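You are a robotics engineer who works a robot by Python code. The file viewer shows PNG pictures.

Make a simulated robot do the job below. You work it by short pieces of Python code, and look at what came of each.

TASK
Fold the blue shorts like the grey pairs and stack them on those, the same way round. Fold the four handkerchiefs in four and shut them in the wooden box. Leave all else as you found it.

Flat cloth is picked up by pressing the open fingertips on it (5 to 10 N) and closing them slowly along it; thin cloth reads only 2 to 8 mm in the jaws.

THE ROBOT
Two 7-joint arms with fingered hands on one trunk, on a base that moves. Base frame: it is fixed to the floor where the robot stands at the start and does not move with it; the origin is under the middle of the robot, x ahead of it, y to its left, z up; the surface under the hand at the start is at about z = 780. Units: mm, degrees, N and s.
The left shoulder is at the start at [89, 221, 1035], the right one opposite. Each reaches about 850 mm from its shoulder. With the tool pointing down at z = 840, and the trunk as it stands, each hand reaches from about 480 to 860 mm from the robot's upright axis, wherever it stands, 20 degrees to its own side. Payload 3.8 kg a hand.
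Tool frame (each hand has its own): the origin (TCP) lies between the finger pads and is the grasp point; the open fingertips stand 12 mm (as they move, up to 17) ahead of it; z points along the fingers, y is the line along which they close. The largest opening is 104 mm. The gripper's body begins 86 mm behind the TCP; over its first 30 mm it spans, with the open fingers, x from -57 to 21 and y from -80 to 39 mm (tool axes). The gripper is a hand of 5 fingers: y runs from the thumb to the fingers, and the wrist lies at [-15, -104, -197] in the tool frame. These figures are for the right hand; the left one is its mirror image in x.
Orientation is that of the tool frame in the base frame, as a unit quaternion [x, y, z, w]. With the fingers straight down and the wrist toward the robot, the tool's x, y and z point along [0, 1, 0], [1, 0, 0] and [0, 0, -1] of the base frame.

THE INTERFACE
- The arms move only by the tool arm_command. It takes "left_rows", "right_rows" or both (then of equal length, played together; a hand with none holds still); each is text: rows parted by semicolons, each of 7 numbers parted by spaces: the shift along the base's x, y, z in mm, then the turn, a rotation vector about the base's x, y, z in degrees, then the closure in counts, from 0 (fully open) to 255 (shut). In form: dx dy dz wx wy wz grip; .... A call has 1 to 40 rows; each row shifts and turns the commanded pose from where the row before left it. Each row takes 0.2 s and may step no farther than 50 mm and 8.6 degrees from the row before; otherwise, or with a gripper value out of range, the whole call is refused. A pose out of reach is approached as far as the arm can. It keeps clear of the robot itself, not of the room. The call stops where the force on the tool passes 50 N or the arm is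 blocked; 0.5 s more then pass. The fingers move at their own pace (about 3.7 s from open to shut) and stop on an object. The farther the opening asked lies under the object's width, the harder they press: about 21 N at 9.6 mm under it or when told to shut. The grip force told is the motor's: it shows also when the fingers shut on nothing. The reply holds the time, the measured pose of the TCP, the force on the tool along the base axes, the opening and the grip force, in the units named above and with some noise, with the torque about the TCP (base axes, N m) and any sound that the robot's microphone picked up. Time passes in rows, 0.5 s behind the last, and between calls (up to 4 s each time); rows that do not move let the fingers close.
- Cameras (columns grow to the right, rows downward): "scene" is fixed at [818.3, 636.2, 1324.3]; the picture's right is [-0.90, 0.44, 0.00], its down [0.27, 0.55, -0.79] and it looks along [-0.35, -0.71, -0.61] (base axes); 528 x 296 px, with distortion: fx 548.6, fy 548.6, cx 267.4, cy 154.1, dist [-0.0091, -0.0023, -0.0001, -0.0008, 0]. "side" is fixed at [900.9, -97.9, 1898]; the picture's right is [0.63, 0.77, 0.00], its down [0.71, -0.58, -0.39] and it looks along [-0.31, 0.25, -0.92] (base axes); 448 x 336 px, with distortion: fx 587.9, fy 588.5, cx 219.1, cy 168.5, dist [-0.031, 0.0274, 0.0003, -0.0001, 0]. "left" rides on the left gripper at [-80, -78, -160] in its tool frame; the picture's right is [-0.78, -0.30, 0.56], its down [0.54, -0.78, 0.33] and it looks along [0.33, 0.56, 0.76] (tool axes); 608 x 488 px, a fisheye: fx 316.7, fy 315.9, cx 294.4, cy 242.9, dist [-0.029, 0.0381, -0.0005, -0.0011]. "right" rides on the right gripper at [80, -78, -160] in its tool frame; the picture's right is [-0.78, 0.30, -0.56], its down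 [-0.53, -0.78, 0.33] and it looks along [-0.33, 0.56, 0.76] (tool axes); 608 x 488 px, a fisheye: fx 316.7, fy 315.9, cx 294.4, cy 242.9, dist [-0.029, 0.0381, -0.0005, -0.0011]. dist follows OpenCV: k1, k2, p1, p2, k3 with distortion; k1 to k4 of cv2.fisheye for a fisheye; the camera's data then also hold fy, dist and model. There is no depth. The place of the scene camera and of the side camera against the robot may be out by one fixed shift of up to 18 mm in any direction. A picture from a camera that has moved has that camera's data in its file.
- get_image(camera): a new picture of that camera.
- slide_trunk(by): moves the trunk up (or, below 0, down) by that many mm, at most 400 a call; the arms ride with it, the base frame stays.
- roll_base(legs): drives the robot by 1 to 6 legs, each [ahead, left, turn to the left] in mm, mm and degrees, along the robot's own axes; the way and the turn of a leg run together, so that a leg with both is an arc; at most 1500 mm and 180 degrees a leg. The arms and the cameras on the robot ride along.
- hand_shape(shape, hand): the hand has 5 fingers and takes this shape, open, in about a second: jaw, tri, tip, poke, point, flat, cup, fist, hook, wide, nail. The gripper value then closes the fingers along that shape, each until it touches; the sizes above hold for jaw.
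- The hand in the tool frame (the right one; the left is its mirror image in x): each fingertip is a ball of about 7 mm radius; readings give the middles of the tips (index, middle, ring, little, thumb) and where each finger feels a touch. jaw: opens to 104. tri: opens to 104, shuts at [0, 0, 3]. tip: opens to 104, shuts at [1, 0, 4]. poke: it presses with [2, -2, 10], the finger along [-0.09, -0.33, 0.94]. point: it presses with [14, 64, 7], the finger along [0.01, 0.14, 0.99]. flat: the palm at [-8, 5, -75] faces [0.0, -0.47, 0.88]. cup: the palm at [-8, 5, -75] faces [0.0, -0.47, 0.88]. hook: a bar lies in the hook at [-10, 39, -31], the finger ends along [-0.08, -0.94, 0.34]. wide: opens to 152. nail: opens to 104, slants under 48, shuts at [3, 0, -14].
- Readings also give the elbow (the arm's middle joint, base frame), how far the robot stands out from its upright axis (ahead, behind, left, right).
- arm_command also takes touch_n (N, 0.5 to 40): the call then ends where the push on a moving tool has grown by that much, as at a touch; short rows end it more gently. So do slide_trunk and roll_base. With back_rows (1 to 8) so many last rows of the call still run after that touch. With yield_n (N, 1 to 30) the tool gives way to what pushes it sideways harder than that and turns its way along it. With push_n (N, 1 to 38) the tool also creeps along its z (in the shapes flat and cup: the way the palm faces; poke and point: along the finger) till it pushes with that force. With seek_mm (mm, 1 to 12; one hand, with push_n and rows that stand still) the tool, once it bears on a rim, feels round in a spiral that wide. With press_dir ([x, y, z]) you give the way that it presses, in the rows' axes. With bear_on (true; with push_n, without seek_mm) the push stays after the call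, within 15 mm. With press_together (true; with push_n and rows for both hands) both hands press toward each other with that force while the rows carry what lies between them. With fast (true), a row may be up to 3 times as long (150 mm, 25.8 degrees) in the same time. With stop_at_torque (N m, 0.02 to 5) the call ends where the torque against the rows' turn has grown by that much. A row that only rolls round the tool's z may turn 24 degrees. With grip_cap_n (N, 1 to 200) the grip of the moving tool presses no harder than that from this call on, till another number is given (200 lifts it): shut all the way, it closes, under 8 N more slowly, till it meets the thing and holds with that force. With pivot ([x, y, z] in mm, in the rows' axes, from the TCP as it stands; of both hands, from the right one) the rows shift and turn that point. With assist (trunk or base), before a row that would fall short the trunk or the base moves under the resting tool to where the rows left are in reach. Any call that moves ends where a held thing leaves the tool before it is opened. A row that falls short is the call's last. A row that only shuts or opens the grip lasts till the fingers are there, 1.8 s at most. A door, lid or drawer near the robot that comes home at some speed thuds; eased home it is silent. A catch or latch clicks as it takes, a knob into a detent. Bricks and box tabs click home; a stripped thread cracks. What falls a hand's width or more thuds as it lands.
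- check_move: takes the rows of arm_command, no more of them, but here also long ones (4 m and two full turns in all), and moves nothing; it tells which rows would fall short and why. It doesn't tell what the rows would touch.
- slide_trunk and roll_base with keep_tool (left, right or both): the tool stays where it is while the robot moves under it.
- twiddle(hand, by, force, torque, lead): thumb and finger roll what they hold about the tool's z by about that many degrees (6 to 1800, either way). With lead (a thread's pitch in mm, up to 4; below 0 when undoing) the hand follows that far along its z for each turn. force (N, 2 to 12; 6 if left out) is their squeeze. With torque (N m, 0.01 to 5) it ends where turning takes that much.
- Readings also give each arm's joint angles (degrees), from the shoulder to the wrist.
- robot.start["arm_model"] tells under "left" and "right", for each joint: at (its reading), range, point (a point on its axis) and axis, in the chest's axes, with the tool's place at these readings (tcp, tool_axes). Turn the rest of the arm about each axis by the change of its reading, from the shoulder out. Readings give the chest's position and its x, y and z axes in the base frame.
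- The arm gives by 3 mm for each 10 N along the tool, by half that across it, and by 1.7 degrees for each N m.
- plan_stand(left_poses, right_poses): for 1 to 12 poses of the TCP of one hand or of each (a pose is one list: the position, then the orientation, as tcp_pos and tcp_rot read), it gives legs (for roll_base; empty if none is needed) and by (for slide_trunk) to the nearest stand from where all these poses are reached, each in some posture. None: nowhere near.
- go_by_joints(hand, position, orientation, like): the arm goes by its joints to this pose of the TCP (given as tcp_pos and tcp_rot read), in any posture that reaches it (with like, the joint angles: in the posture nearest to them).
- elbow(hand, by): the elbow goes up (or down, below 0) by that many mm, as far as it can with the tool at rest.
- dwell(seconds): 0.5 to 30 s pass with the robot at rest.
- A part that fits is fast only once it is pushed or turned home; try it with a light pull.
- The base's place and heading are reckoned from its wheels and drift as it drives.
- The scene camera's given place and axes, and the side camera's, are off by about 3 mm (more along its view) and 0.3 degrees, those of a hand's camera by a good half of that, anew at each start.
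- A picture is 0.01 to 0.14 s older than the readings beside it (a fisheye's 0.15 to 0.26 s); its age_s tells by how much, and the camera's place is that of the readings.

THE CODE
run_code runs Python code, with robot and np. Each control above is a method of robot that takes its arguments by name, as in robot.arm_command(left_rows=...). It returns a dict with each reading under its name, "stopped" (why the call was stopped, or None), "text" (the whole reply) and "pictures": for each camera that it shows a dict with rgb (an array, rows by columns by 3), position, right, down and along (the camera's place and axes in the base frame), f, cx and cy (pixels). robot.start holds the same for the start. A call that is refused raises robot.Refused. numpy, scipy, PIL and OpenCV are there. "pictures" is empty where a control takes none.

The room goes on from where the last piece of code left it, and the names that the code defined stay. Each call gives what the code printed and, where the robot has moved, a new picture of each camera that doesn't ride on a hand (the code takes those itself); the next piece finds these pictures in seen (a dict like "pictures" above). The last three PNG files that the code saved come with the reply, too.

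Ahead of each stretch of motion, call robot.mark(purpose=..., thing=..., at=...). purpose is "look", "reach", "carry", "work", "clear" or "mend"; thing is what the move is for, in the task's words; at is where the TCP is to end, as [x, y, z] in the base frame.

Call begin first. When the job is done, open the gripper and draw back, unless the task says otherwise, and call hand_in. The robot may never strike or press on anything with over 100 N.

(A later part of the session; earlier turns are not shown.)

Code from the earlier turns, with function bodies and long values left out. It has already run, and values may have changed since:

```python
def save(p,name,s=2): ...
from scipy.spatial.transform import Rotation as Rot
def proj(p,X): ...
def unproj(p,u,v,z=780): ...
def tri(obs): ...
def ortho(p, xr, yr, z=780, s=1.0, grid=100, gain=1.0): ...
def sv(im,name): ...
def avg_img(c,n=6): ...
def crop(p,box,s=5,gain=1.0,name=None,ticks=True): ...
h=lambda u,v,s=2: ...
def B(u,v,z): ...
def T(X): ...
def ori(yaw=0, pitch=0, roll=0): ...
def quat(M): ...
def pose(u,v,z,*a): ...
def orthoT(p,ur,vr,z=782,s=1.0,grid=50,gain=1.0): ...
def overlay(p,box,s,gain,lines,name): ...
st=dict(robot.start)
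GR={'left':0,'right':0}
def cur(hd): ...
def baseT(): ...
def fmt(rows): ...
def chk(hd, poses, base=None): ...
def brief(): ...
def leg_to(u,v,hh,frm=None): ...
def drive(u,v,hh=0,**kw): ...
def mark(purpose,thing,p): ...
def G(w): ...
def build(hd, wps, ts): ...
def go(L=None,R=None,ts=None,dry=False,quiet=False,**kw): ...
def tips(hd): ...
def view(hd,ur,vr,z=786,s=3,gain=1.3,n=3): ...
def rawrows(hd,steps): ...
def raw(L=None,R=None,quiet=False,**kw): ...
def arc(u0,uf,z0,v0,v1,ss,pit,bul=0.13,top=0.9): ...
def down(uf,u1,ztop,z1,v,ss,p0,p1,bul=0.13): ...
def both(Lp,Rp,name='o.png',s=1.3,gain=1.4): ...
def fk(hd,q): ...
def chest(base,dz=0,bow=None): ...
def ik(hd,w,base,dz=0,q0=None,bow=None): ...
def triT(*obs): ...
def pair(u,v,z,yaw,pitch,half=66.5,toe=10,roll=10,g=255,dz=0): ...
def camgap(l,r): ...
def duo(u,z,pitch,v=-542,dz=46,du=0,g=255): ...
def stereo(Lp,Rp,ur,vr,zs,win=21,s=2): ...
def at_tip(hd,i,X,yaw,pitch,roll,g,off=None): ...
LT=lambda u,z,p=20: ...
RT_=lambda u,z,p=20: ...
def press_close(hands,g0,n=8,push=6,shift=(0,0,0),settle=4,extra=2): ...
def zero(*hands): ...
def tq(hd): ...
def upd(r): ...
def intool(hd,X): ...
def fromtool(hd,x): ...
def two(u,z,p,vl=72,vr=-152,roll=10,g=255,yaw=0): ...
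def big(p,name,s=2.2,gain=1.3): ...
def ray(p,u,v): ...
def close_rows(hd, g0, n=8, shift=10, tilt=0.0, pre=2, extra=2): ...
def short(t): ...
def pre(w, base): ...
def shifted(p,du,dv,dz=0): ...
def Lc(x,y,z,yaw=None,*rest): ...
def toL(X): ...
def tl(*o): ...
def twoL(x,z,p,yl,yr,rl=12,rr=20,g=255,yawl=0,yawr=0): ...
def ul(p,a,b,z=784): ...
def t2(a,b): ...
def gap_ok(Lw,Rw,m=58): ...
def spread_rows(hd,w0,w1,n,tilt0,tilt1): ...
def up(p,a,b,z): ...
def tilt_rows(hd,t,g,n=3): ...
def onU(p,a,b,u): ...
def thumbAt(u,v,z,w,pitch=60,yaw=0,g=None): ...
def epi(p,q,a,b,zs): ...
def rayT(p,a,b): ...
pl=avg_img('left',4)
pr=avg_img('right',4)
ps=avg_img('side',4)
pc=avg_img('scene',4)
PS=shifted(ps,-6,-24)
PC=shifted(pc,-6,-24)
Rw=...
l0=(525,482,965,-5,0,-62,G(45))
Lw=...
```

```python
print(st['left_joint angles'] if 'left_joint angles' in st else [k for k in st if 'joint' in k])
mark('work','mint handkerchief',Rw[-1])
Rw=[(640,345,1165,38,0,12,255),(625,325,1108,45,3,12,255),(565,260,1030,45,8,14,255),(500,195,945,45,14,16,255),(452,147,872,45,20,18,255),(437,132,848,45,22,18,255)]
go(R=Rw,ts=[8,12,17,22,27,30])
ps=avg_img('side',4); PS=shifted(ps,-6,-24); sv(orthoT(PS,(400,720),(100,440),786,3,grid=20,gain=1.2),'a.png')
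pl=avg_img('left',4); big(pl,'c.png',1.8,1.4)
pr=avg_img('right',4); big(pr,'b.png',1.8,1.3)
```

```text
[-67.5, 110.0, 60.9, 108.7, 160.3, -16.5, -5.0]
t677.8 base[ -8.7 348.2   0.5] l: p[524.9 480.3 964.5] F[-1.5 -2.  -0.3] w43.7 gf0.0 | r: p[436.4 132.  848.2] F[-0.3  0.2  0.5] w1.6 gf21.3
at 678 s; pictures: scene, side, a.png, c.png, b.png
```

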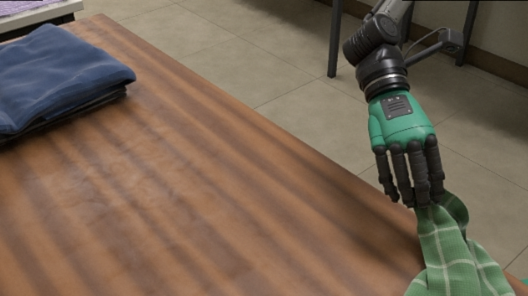

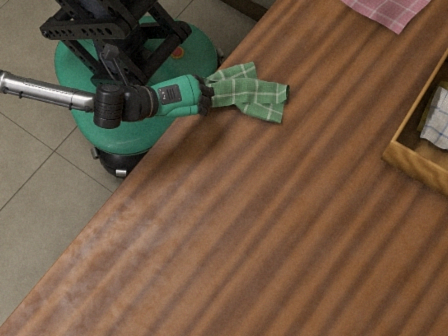

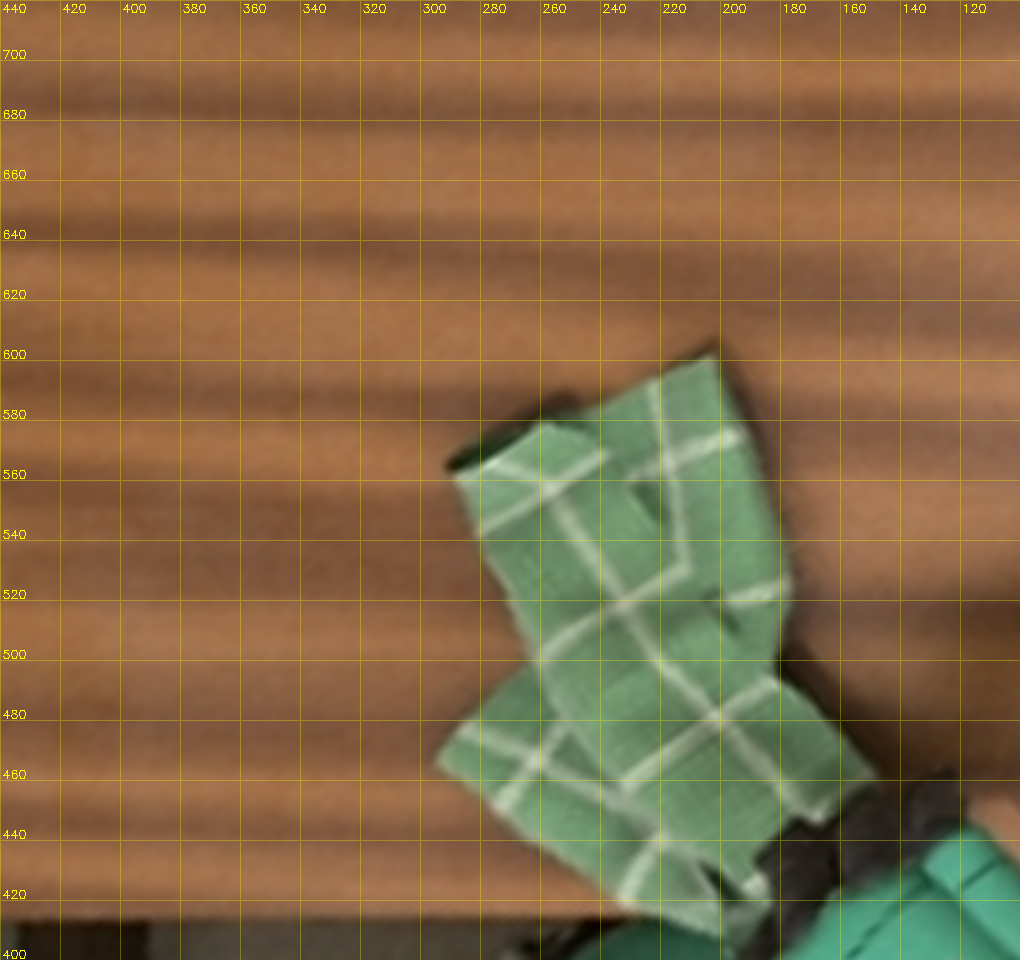

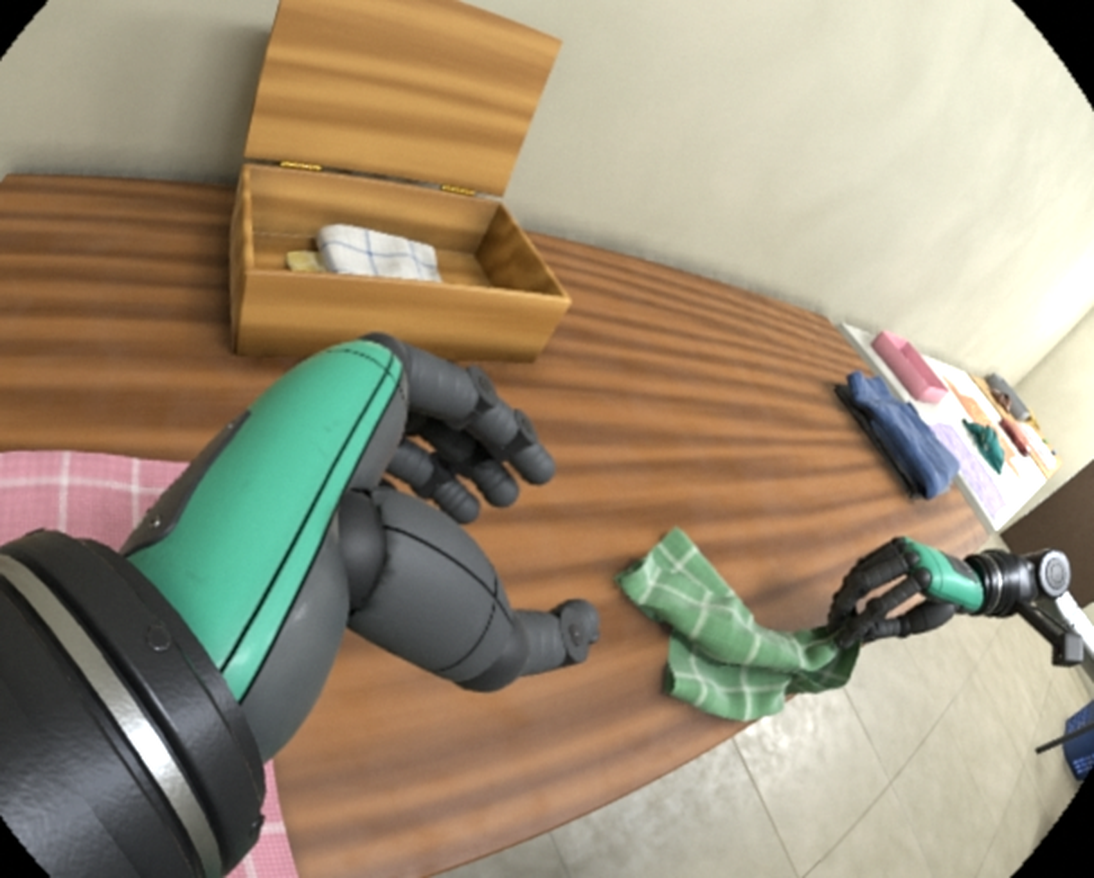

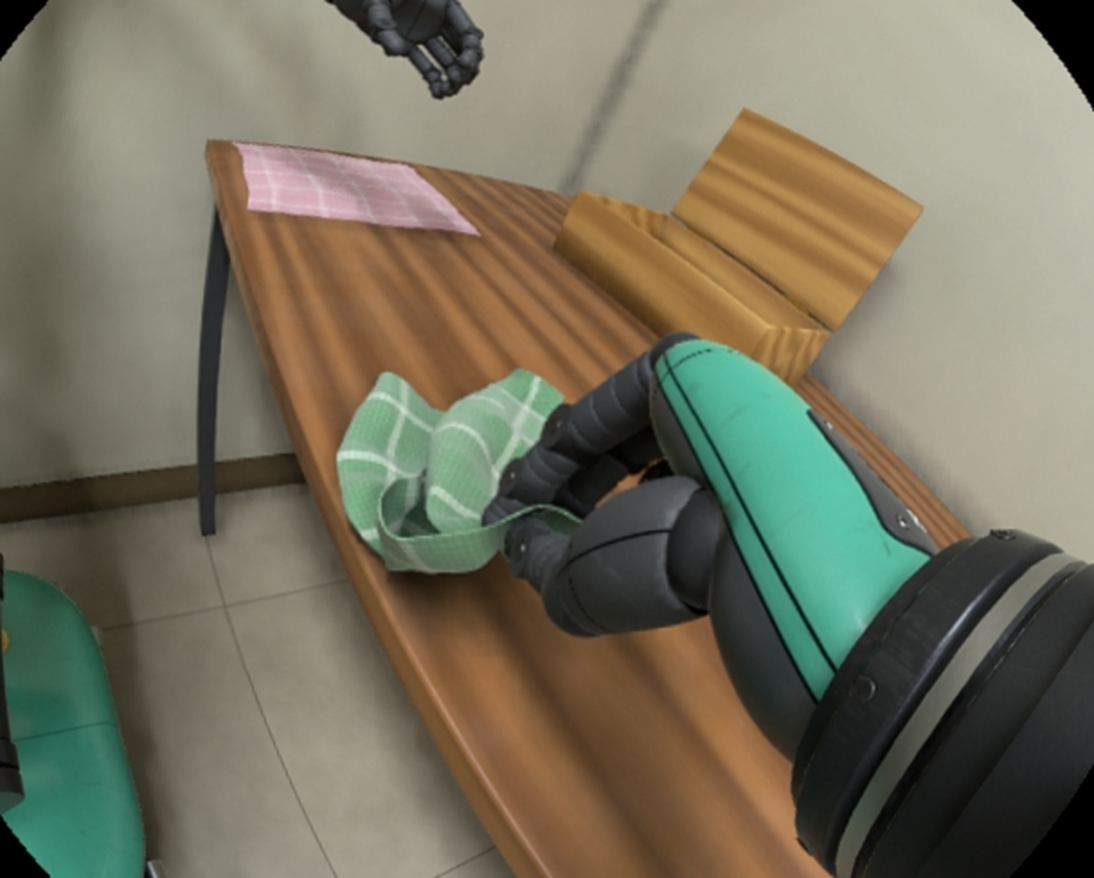

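```python
print('skirting',[up(pr,a,b,0) for a,b in[(5,523),(150,507),(295,490)]])
print([l for l in st['text'].split('\n') if 'stands' in l or 'chest' in l or 'trunk' in l])
am=robot.start['arm_model']['left']; print(am if not isinstance(am,dict) else {k:(v if k!='joints' else v) for k,v in am.items()})
```

```text
skirting [array([ 12., 922.,   0.]), array([345., 913.,   0.]), array([690., 904.,   0.])]
['trunk travel left (down, up): [-208.0, 249.0]', 'stands out: [600.0, 370.0, 560.0, 560.0]', 'chest position: [-79.5, 340.6, 1133.5]', 'chest axes: [[0.9536, 0.2528, -0.1635], [-0.2562, 0.9666, -0.0001], [0.158, 0.0419, 0.9865]]']
{'at': [57.94, 70.64, -10.16, 122.5, 70.52, -96.34, 34.16], 'range': [[-66.0, 170.0], [-23.0, 147.0], [-147.0, 147.0], [2.0, 144.0], [-164.0, 164.0], [-115.0, 115.0], [-172.0, 172.0]], 'point': [[39.6, 152.0, 0.2], [39.6, 221.1, 0.2], [64.2, 303.7, -15.2], [141.3, 494.8, -29.1], [201.7, 459.1, 54.4], [292.8, 335.0, 215.8], [336.9, 335.5, 182.9]], 'axis': [[0.0, -1.0, 0.0], [0.5306, 0.0, 0.8477], [-0.2809, -0.9435, 0.1758], [0.6937, -0.3262, -0.6422], [-0.4084, 0.5563, -0.7237], [-0.3281, -0.8293, -0.4523], [-0.8015, -0.009, 0.5979]], 'slides': [False, False, False, False, False, False, False], 'tcp': [448.5, 321.9, 55.7], 'tool_axes': [[-0.0092, 1.0, 0.0027], [0.9599, 0.0081, 0.2803], [0.2803, 0.0052, -0.9599]]}
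at 678 s; pictures: none, as the robot has not moved
```

```python
mark('reach','mint handkerchief',(575,216,800))
go(L=(570,400,950,-35,0,-25,G(30)),ts=[8]); print(T(st['left_elbow']),st['left_joint angles'])
upd(robot.elbow(hand='left',by=-170)); print(T(st['left_elbow']),st['left_joint angles'])
wl=(576,218,835,-75,0,0,G(18)); wr=(*cur('right')[0],45,22,18,255); print(camgap(wl,wr),camgap((576,218,793,-75,0,0,0),wr))
go(L=[(578,290,895,-60,0,-8,G(22)),wl],ts=[6,12],dry=True)
```

```text
t679.9 base[ -8.7 348.2   0.5] l: p[570.3 399.2 950.2] F[-1.5 -1.   1.5] w30.8 gf0.1 | r: p[436.4 131.8 848.1] F[-0.3  0.5  0.3] w1.6 gf20.7  
[ 283.2  722.  1214.1] [-57.1, 144.4, 55.4, 85.7, 140.1, -35.1, -4.2]
[ 283.   737.3 1176.9] [-66.6, 140.3, 69.6, 85.9, 124.1, -40.7, 4.5]
271.6257449078194 273.0277579092258
left max step 22.8 5.0
left hand would fall short: row 2, 3, 4, 5, 6, 7, 8, 9, 10, 11, 12 (row 2: joint 1, 2 at its end (1 is at the shoulder); short by 11.0 mm and 3.0 degrees; another posture of the arm reaches the last pose; with assist the robot looks for a place from which the rows are in reach)
at 681 s; pictures: scene, side
```

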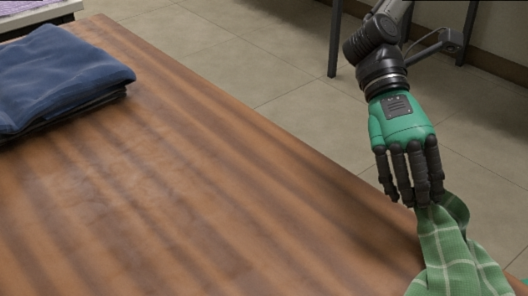

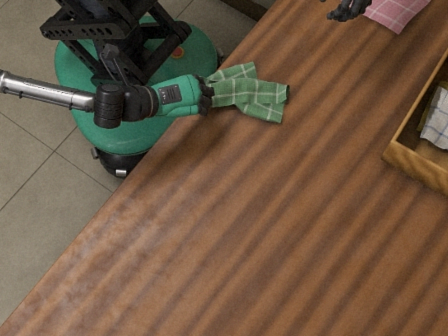

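```python
print(short(chk('right',[(436,132,848,45,22,18)],(-20,210,0))))
drive(-20,210,0,keep_tool='right')
print(T(st['left_elbow']),T(st['right_elbow']))
q=Rot.from_matrix(ori(-70,0,0)).as_quat()
r=upd(robot.go_by_joints(hand='left',position=[float(x) for x in B(580,235,880)],orientation=[float(x) for x in q],like=[69,33,-68,94,92,-59,-39])); brief()
print(T(st['left_elbow']),st['left_joint angles'])
p,im=view('left',(480,660),(150,330),z=788,s=4.5,gain=1.3); sv(im,'c.png'); pq1=p
ps=avg_img('side',4); PS=shifted(ps,-6,-24); sv(orthoT(PS,(400,720),(100,440),786,3,grid=20,gain=1.2),'a.png')
```

```text
every row is in reach
t684.5 base[-21.6 207.   -0.2] l: p[557.7 253.1 950.2] F[-0.6 -0.7  0.1] w30.0 gf0.0 | r: p[435.5 129.1 848.7] F[-0.3  0.3  0.3] w1.6 gf21.1  
[ 275.1  592.6 1177.2] [ 105.9 -235.3  951. ]
t689.0 base[-21.6 207.   -0.2] l: p[580.  234.7 879.5] F[0.4 0.2 0.1] w30.0 gf0.1 | r: p[435.6 128.6 848.6] F[-0.4  0.4  0.6] w1.6 gf21.1  
[ 290.1  514.4 1006.9] [70.0, 21.7, -50.8, 73.7, 74.2, -74.0, -32.1]
at 689 s; pictures: scene, side, c.png, a.png
```

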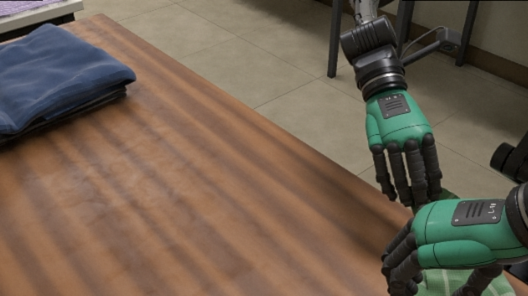

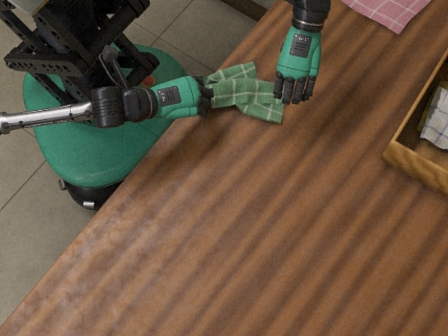

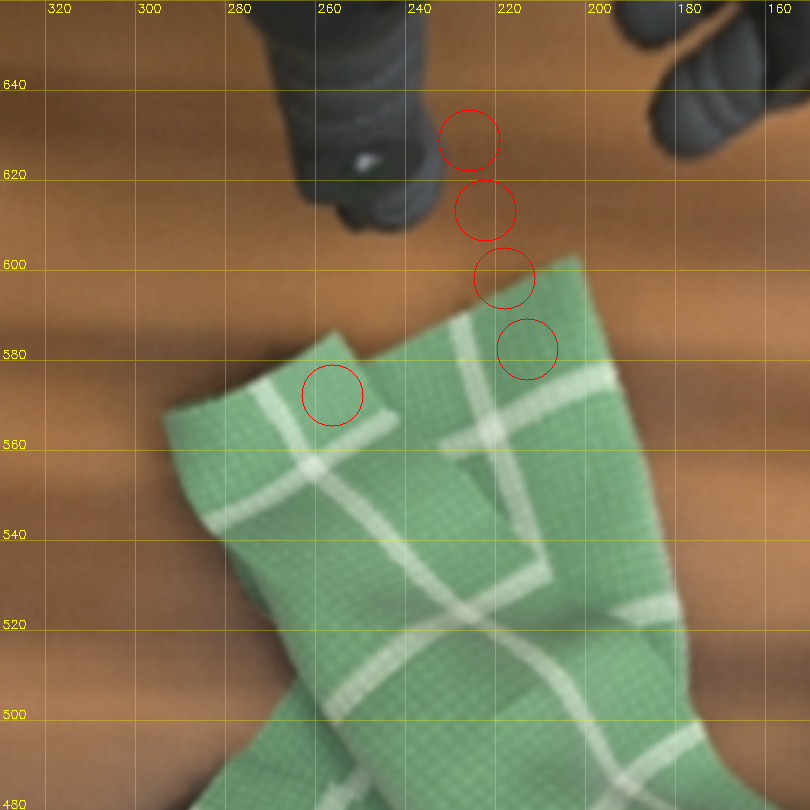

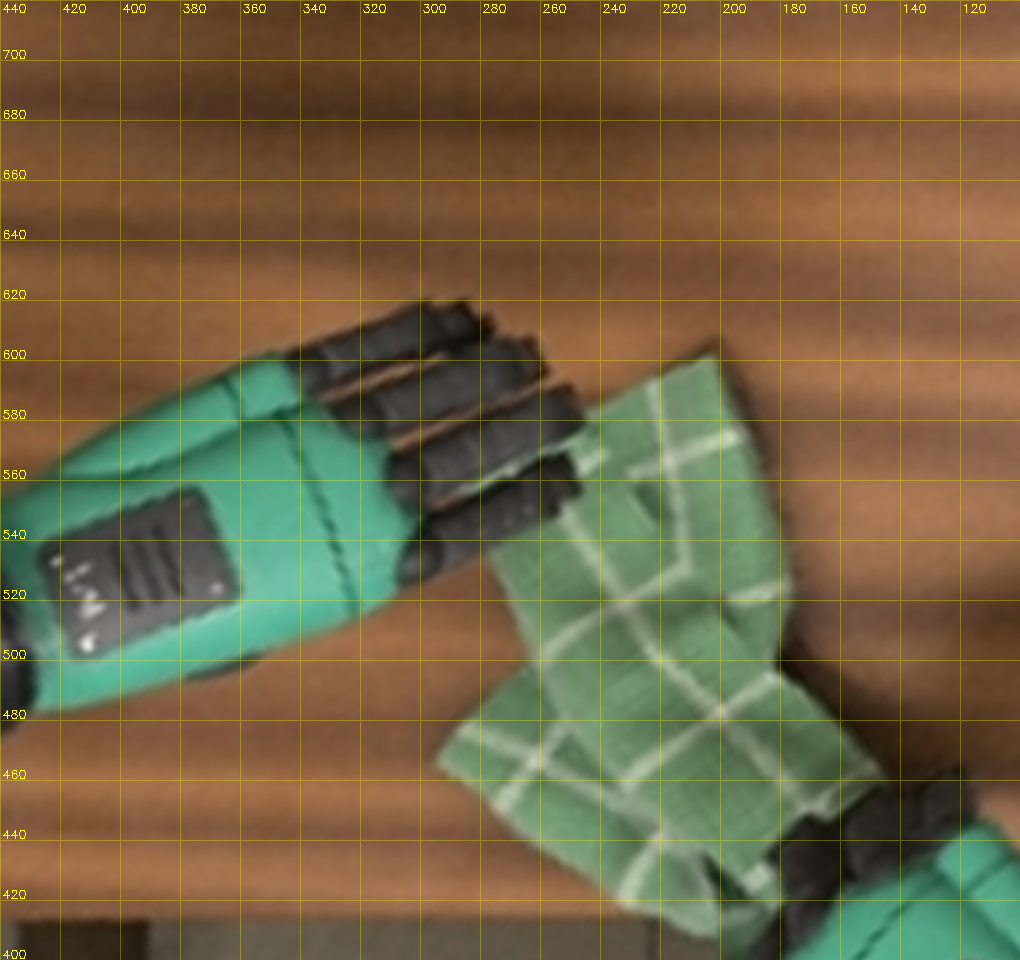

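```python
pr=avg_img('right',5); crop(pr,(175,195,335,335),6.5,1.3,'b.png')
big(pq1,'c.png',1.8,1.3)
crop(pl,(335,285,490,410),6.5,1.6,'a.png')
```

```text
at 689 s; pictures: b.png, c.png, a.png
```

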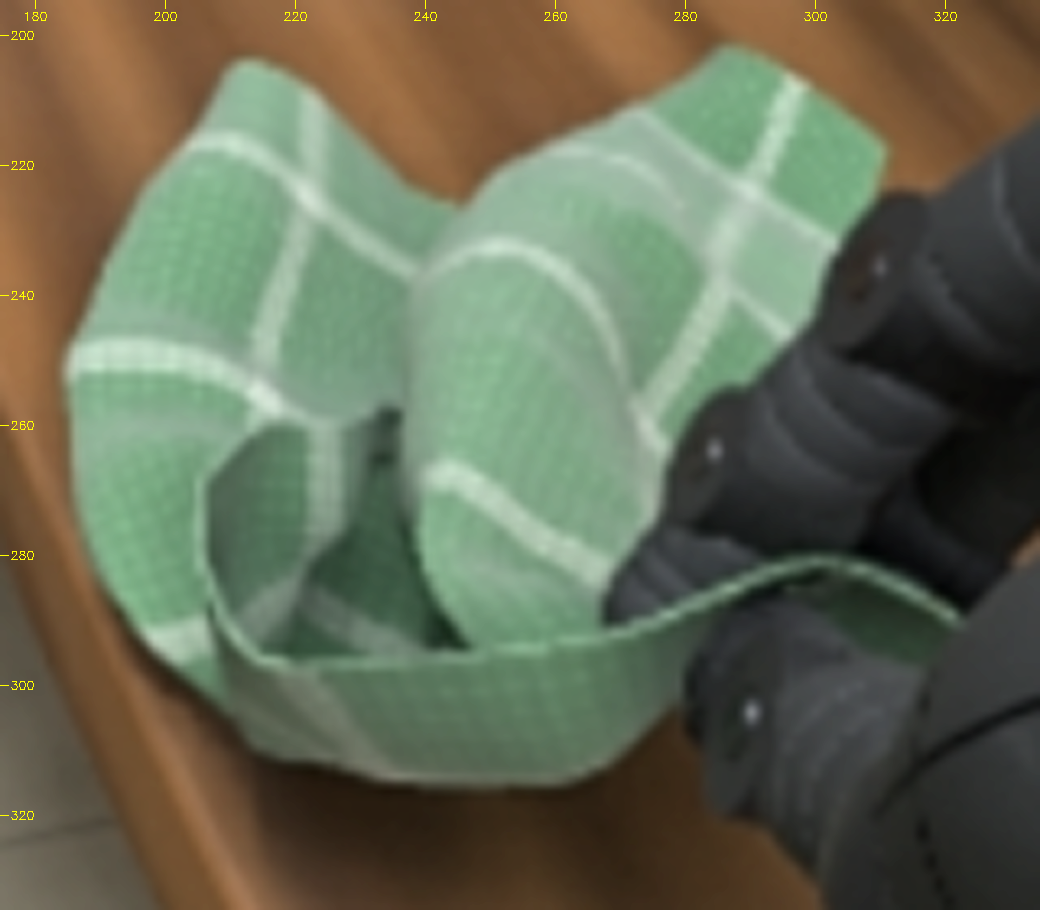

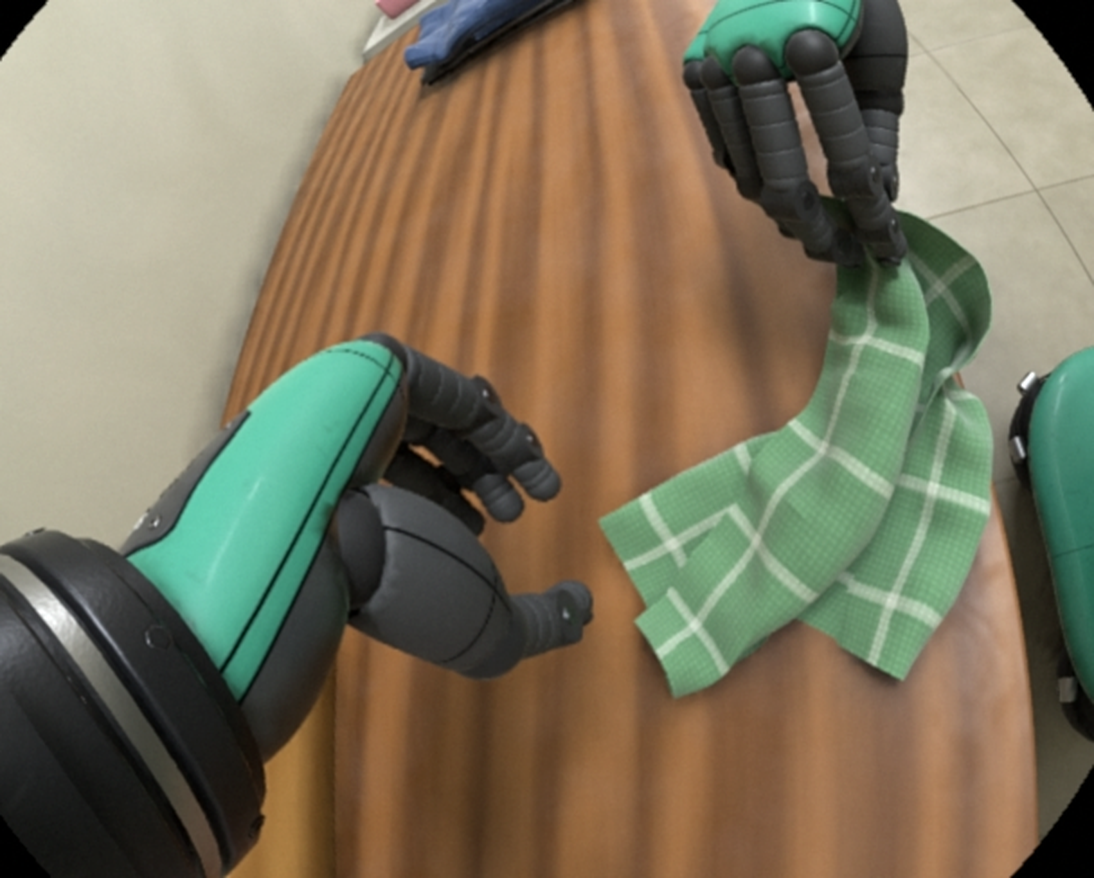

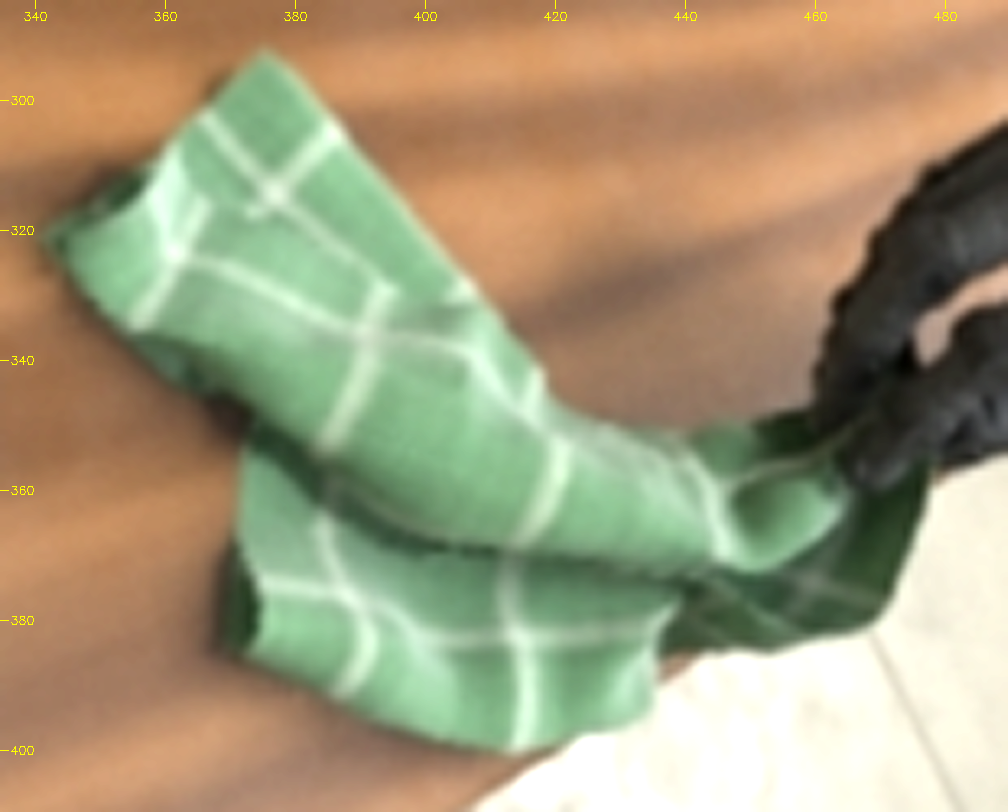

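```python
mark('reach','mint handkerchief',(548,256,795))
wl=(548,256,818,-49,0,0,G(18)); print(camgap(wl,(*cur('right')[0],45,22,18,255)))
go(L=wl,ts=[7])
p,im=view('left',(490,620),(190,320),z=796,s=6,gain=1.3); sv(im,'c.png'); pq2=p
crop(p,(240,220,420,400),5,1.3,'b.png'); crop(pq1,(320,260,480,400),6,1.3,'a.png'); print(tips('left').round(0))
```

```text
243.40559369240734
t690.8 base[-21.6 207.   -0.2] l: p[547.8 256.3 818.1] F[0.1 0.7 0.1] w18.4 gf0.1 | r: p[435.5 128.8 848.7] F[-0.3  0.3  0.6] w1.6 gf20.6  
[[554. 240. 814.]
 [567. 250. 814.]
 [580. 262. 818.]
 [592. 271. 831.]
 [537. 269. 815.]]
at 691 s; pictures: scene, side, c.png, b.png, a.png
```

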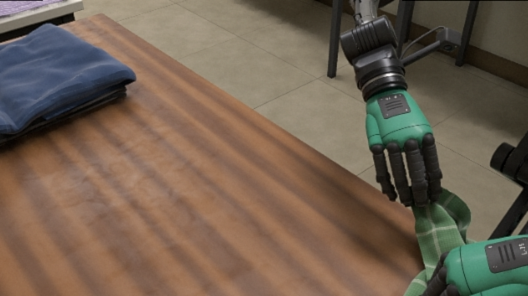

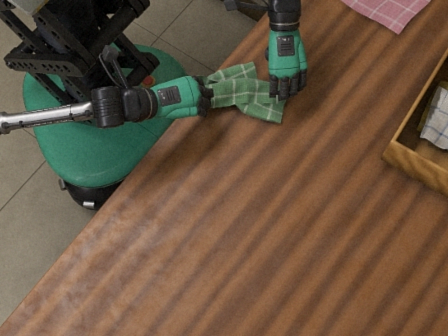

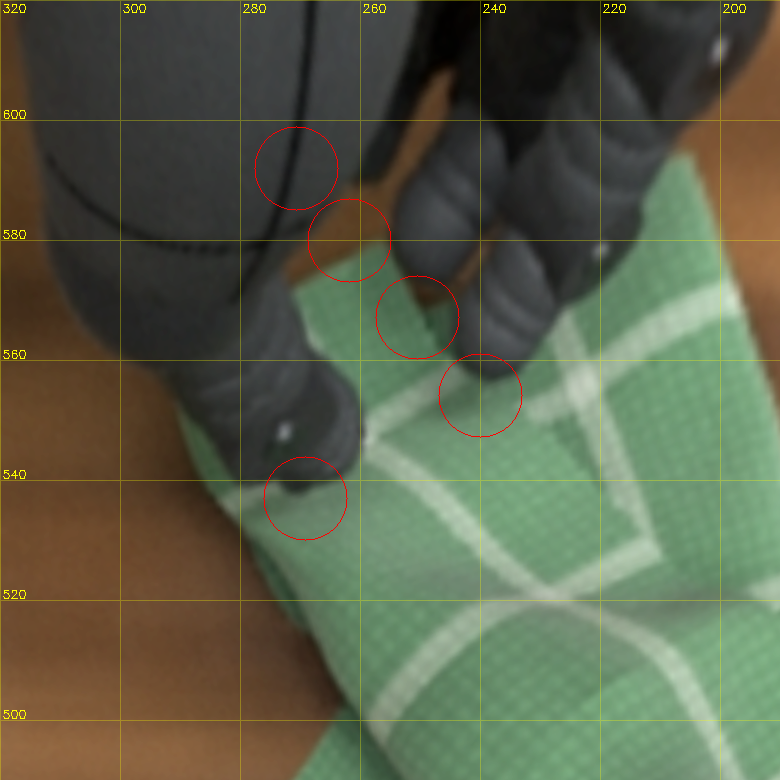

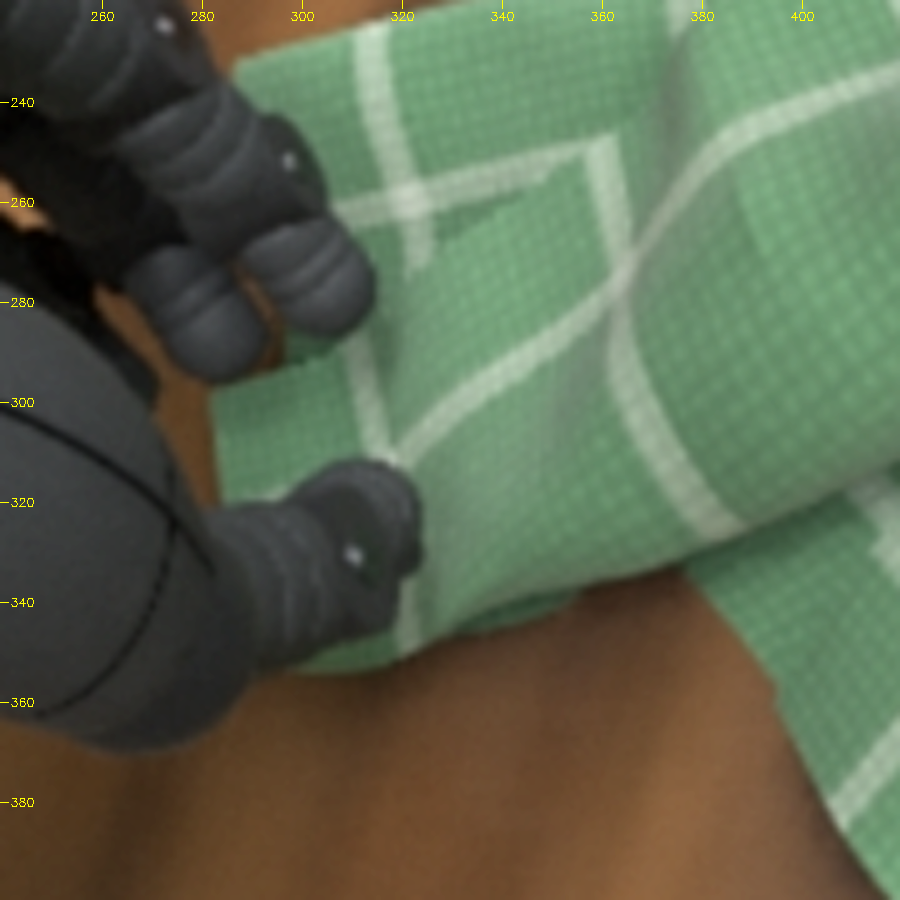

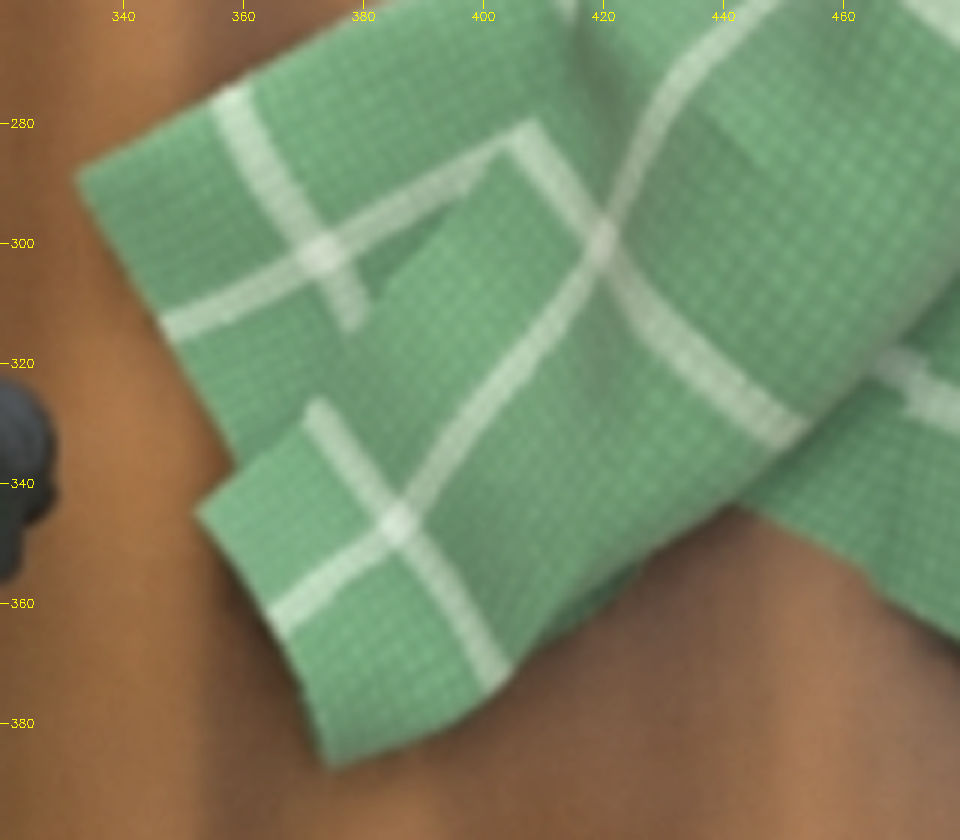

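```python
go(L=(547.5,257.5,800,-48,0,0,G(18)),ts=[4],quiet=True); zero('left')
raw(L=[(0,0,0,G(18))]*5,push_n=7,press_dir=[0,0,-1]); print(tq('left'))
p=avg_img('left',2); crop(p,(240,220,420,400),5,1.3,'b.png')
```

```text
t693.1 base[-21.6 207.   -0.2] l: p[548.1 256.5 793.1] F[0.2 0.1 7.1] w18.6 gf0.1 | r: p[434.7 128.6 848.9] F[-0.4  0.4  0.6] w1.6 gf20.6  
Fz=-6.9 Fy=-0.3 bears at y=3 x=9 touch=None
at 693 s; pictures: scene, side, b.png
```

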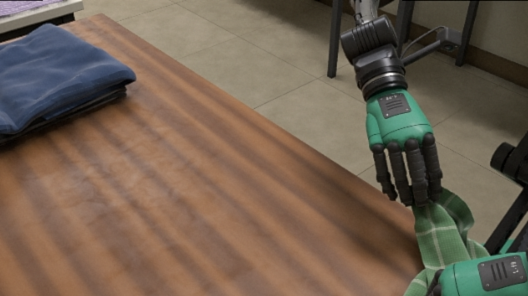

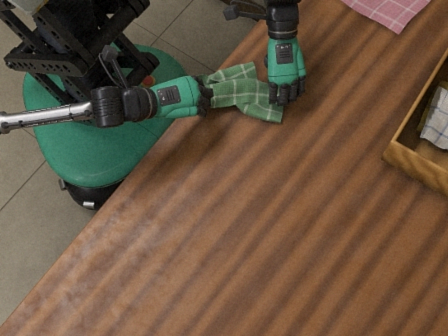

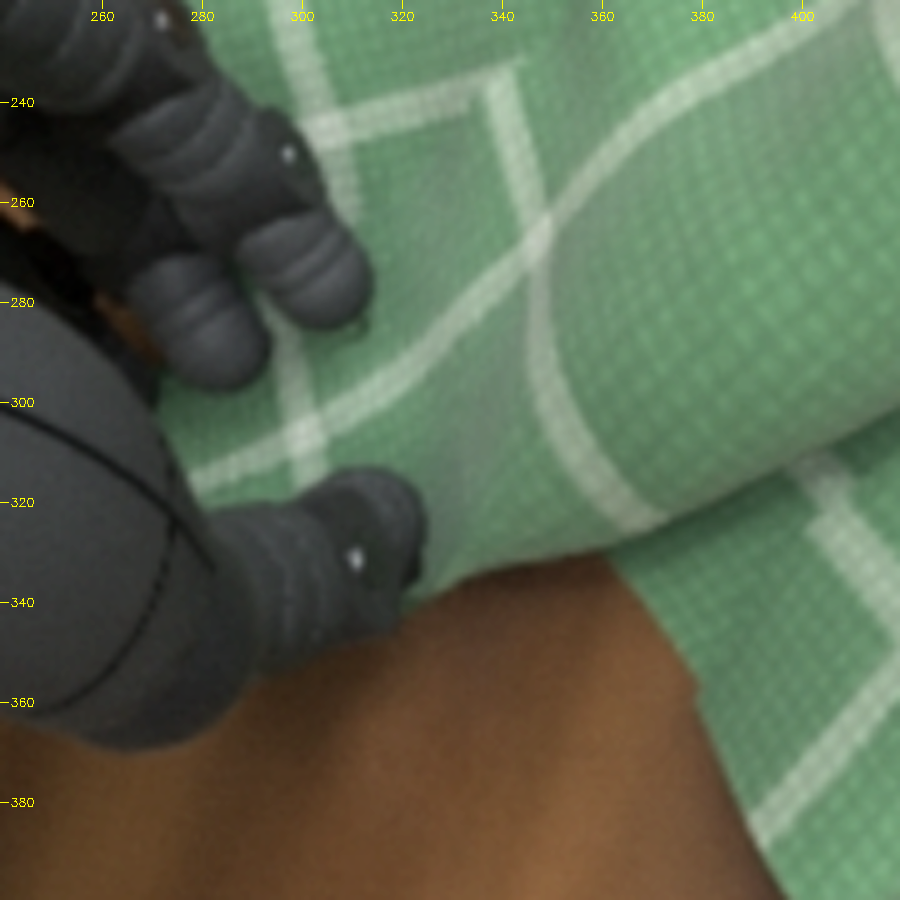

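```python
mark('work','mint handkerchief',(542,263,793))
upd(robot.arm_command(left_rows=fmt(close_rows('left',G(18),n=6,shift=8,pre=1,extra=2)),push_n=7,press_dir=[0,0,-1])); GR['left']=255; brief()
mark('carry','mint handkerchief',(555,250,850))
go(L=[(543,261,815,-48,0,0,255),(555,250,855,-52,0,0,255)],ts=[3,6])
p=avg_img('left',3); big(p,'c.png',1.7,1.3)
for rr in (0,-25,-45):
  print(rr,short(chk('right',[(450,125,950,65,10,rr/3),(452,120,1050,88,0,rr),(452,200,985,88,-5,rr),(452,275,905,88,-5,rr),(452,215,880,88,15,rr),(452,158,808,88,28,rr),(445,120,850,88,25,rr)])))
print(short(chk('left',[(620,170,950,-72,0,0),(658,120,1050,-89,0,0),(658,200,985,-89,0,0),(658,275,905,-89,0,0),(658,215,880,-89,-5,0),(658,170,797,-89,-5,0)])))
```

```text
t695.4 base[-21.6 207.   -0.2] l: p[541.9 260.4 792.2] F[2.3 0.  8.3] w5.4 gf21.2 | r: p[434.9 128.5 848.8] F[-0.2  0.5  0.5] w1.6 gf20.9  
t697.1 base[-21.6 206.9  -0.2] l: p[553.9 250.8 849.9] F[0.1 0.2 0.2] w5.4 gf21.1 | r: p[435.7 128.3 848.3] F[-0.5  0.6  0.6] w1.6 gf21.1  
0 every row is in reach
-25 every row is in reach
-45 every row is in reach
left hand would fall short: row 2, 3, 4, 5, 6 (row 2: the arm is stretched; short by 67.0 mm and 10.0 degrees; the last pose is in reach with the trunk moved by -100.0 mm; with assist the robot looks for a place from which the rows are in reach)
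at 697 s; pictures: scene, side, c.png
```

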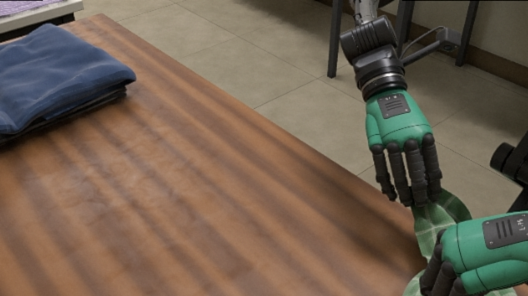

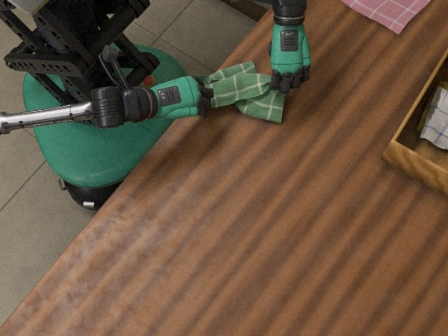

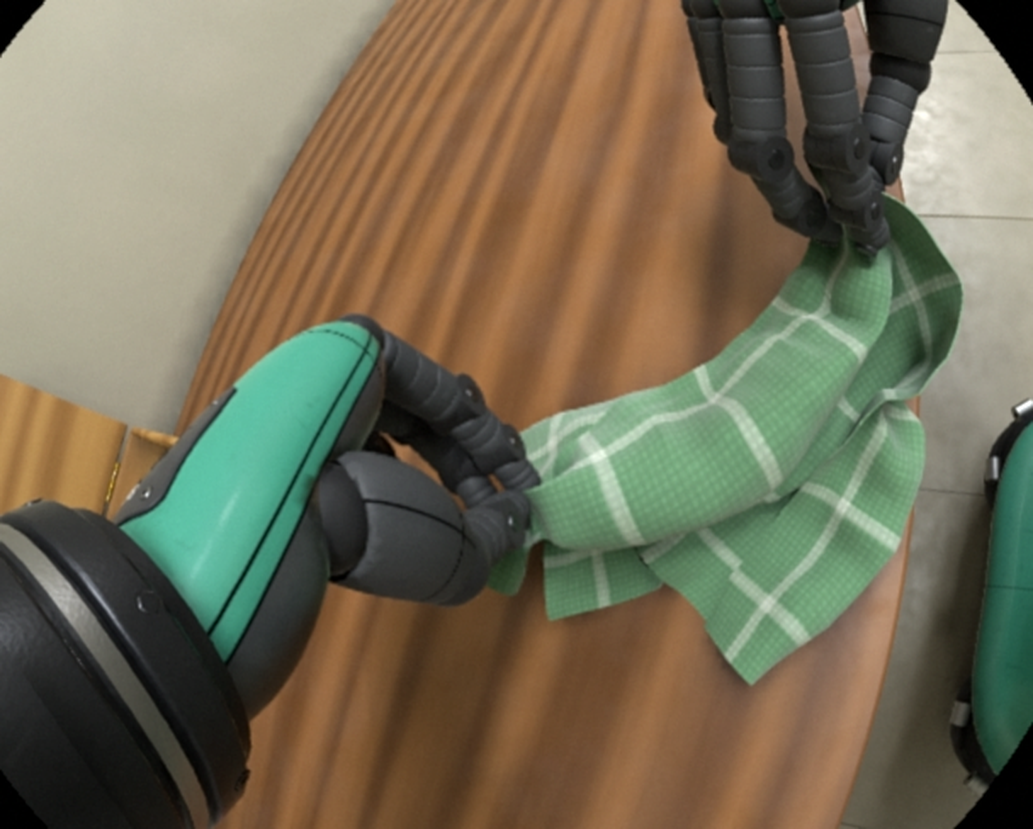

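```python
def foldpaths(u0,v0,al,sep=205,rr=-40):
    # u0,v0: where the near clamp's line meets the lower edge; al: turn of the strip to the left
    a=np.radians(al); e=np.array([np.cos(a),np.sin(a)]); n=np.array([-np.sin(a),np.cos(a)]); o=np.array([u0,v0])
    prof=[(-12,1050,0,0),(5,1020,0,0),(70,975,0,0),(125,930,0,0),(152,893,0,0),(105,880,-3,12),(55,845,-5,24)]
    Lw=[(*(o+e*sep+n*s),z,-89+al,pl_,0,255) for s,z,pl_,pr_ in prof]+[(*(o+e*sep+n*38),800,-89+al,-5,0,255)]
    Rw=[(*(o+n*s),z,88+al,pr_,rr,255) for s,z,pl_,pr_ in prof]+[(*(o+n*27),808,88+al,28,rr,255)]
    return Lw,Rw
for v0 in (180,230,280):
    for al in (0,15,30):
        Lw,Rw=foldpaths(450+al*1.0,v0,al)
        print(v0,al,'L',short(chk('left',[w[:6] for w in Lw]))[:110],'| R',short(chk('right',[w[:6] for w in Rw]))[:110])
```

```text
180 0 L left hand would fall short: row 1, 2, 3, 4, 5, 6, 7, 8 (row 1: the arm is stretched; short by 42.0 mm and 7.0  | R every row is in reach
180 15 L left hand would fall short: row 1 (row 1: the arm is stretched; short by 13.0 mm and 1.0 degrees; another post | R every row is in reach
180 30 L every row is in reach | R every row is in reach
230 0 L left hand would fall short: row 1, 2, 3, 4, 5, 6, 7, 8 (row 1: the arm is stretched; short by 30.0 mm and 5.0  | R right hand would fall short: row 3, 4, 5, 6 (row 3: the arm would meet the other arm; short by 11.0 mm and 0.0
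230 15 L left hand would fall short: row 1 (row 1: the arm is stretched; short by 5.0 mm and 0.0 degrees; another postu | R every row is in reach
230 30 L every row is in reach | R every row is in reach
280 0 L left hand would fall short: row 1, 2, 3, 4, 5, 6, 7, 8 (row 1: the arm is stretched; short by 23.0 mm and 4.0  | R right hand would fall short: row 3, 4, 5, 6, 7 (row 3: the arm would meet the other arm; short by 72.0 mm and 
280 15 L left hand would fall short: row 1 (row 1: the arm is stretched; short by 3.0 mm and 0.0 degrees; another postu | R right hand would fall short: row 2, 3, 4, 5, 6, 7, 8 (row 2: the arm would meet the other arm; short by 10.0 m
280 30 L every row is in reach | R right hand would fall short: row 2, 3, 4, 5, 6, 7, 8 (row 2: the arm would meet the other arm; short by 26.0 m
at 697 s; pictures: scene, side
```

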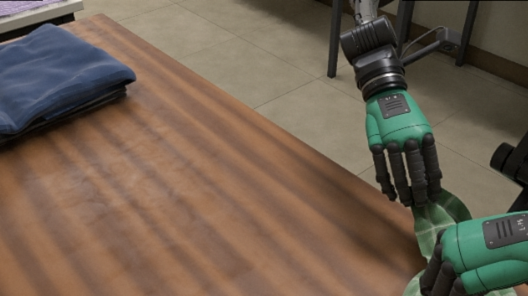

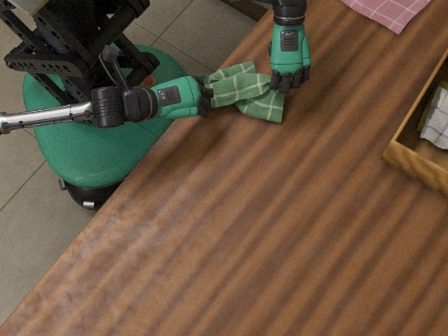

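```python
for base in [None,(20,207,0),(40,207,-8),(60,207,0)]:
    for u0,v0,al in [(450,170,0),(468,170,10),(485,160,20),(503,150,30)]:
        Lw,Rw=foldpaths(u0,v0,al)
        print(base,u0,al,'L',short(chk('left',[w[:6] for w in Lw],base))[:95].replace('left hand would fall short','X'),'| R',short(chk('right',[w[:6] for w in Rw],base))[:80])
    print('   scoop',short(chk('left',[(500,240,830,0,0,0),(430,240,850,0,25,0),(380,240,770,0,60,0),(450,240,764,0,60,0)],base))[:160])
```

```text
None 450 0 L X: row 1, 2, 3, 4, 5, 6, 7, 8 (row 1: the arm is stretched; short by 4 | R every row is in reach
None 468 10 L X: row 1, 2, 3, 7, 8 (row 1: the arm is stretched; short by 36.0 mm an | R every row is in reach
None 485 20 L X: row 1, 2, 8 (row 1: the arm is stretched; short by 23.0 mm and 2.0  | R every row is in reach
None 503 30 L X: row 1 (row 1: the arm is stretched; short by 4.0 mm and 0.0 degrees | R every row is in reach
   scoop every row is in reach
(20, 207, 0) 450 0 L every row is in reach | R every row is in reach
(20, 207, 0) 468 10 L every row is in reach | R every row is in reach
(20, 207, 0) 485 20 L every row is in reach | R every row is in reach
(20, 207, 0) 503 30 L every row is in reach | R every row is in reach
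   scoop every row is in reach
(40, 207, -8) 450 0 L every row is in reach | R every row is in reach
(40, 207, -8) 468 10 L every row is in reach | R every row is in reach
(40, 207, -8) 485 20 L every row is in reach | R every row is in reach
(40, 207, -8) 503 30 L every row is in reach | R every row is in reach
   scoop left hand would fall short: row 3, 4 (row 3: the arm would meet the robot's body; short by 14.0 mm and 5.0 degrees; another posture of the arm reaches the last 
(60, 207, 0) 450 0 L every row is in reach | R right hand would fall short: row 1, 2, 3 (row 1: joint 4 at its end (1 is at the
(60, 207, 0) 468 10 L every row is in reach | R every row is in reach
(60, 207, 0) 485 20 L every row is in reach | R every row is in reach
(60, 207, 0) 503 30 L every row is in reach | R every row is in reach
   scoop left hand would fall short: row 3, 4 (row 3: the arm would meet the robot's body; short by 9.0 mm and 4.0 degrees; the last pose is in reach with the trunk move
at 697 s; pictures: scene, side
```

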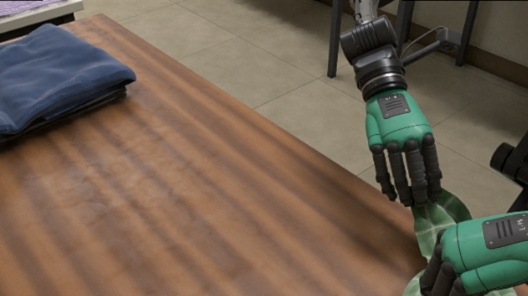

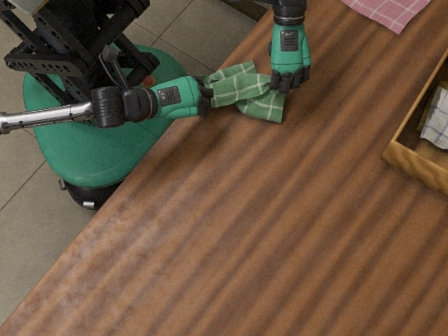

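```python
base=(22,207,0)
Lf,Rf=foldpaths(456,170,4,sep=197)
wl,wr=pre(Lf[0],base),pre(Rf[0],base); print(np.round(wl),np.round(wr))
Lw=[(565,240,900,-60,0,0,255),(590,205,975,-73,0,0,255),wl]
Rw=[(432,132,900,58,14,2,255),(422,145,975,76,6,-20,255),wr]
print([round(camgap(l,r)) for l,r in zip(Lw,Rw)],[round(float(np.linalg.norm(np.array(l[:3])-r[:3]))) for l,r in zip(Lw,Rw)])
mark('carry','mint handkerchief',Lf[0])
go(L=Lw,R=Rw,ts=[5,10,16])
drive(*base)
```

```text
[ 610.  170. 1050.  -85.    0.    0.  255.] [ 413.  156. 1050.   92.    0.  -40.  255.]
[245, 278, 331] [171, 178, 197]
t701.0 base[-21.6 206.9  -0.2] l: p[ 608.7  169.9 1049.8] F[0.3 0.3 0.1] w5.1 gf21.2 | r: p[ 413.   157.3 1050.2] F[0.2 0.7 0.4] w1.4 gf20.8  
t703.1 base[ 20.2 211.6   0. ] l: p[ 649.8  172.  1049.8] F[0.  0.5 0.5] w5.1 gf21.0 | r: p[ 453.9  158.4 1050.5] F[0.2 0.6 0.7] w1.4 gf20.9
at 704 s; pictures: scene, side
```

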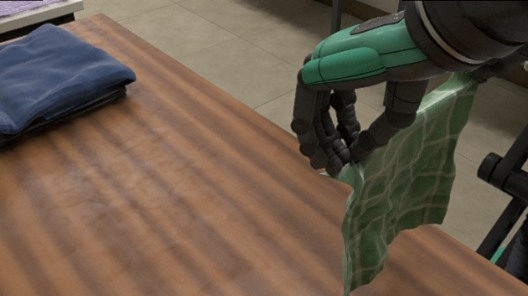

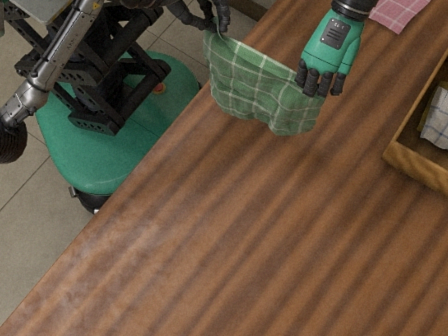

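```python
pl=avg_img('left',4); big(pl,'c.png',1.7,1.3)
pr=avg_img('right',4); big(pr,'b.png',1.7,1.3)
pc=avg_img('scene',3); ps=avg_img('side',3)
a=crop(pc,(330,0,528,296),2.6,1.3); b=crop(ps,(200,0,400,200),3.85,1.2); h=min(a.shape[0],b.shape[0]); sv(np.hstack([a[:h],b[:h]]),'a.png')
```

```text
at 705 s; pictures: c.png, b.png, a.png
```

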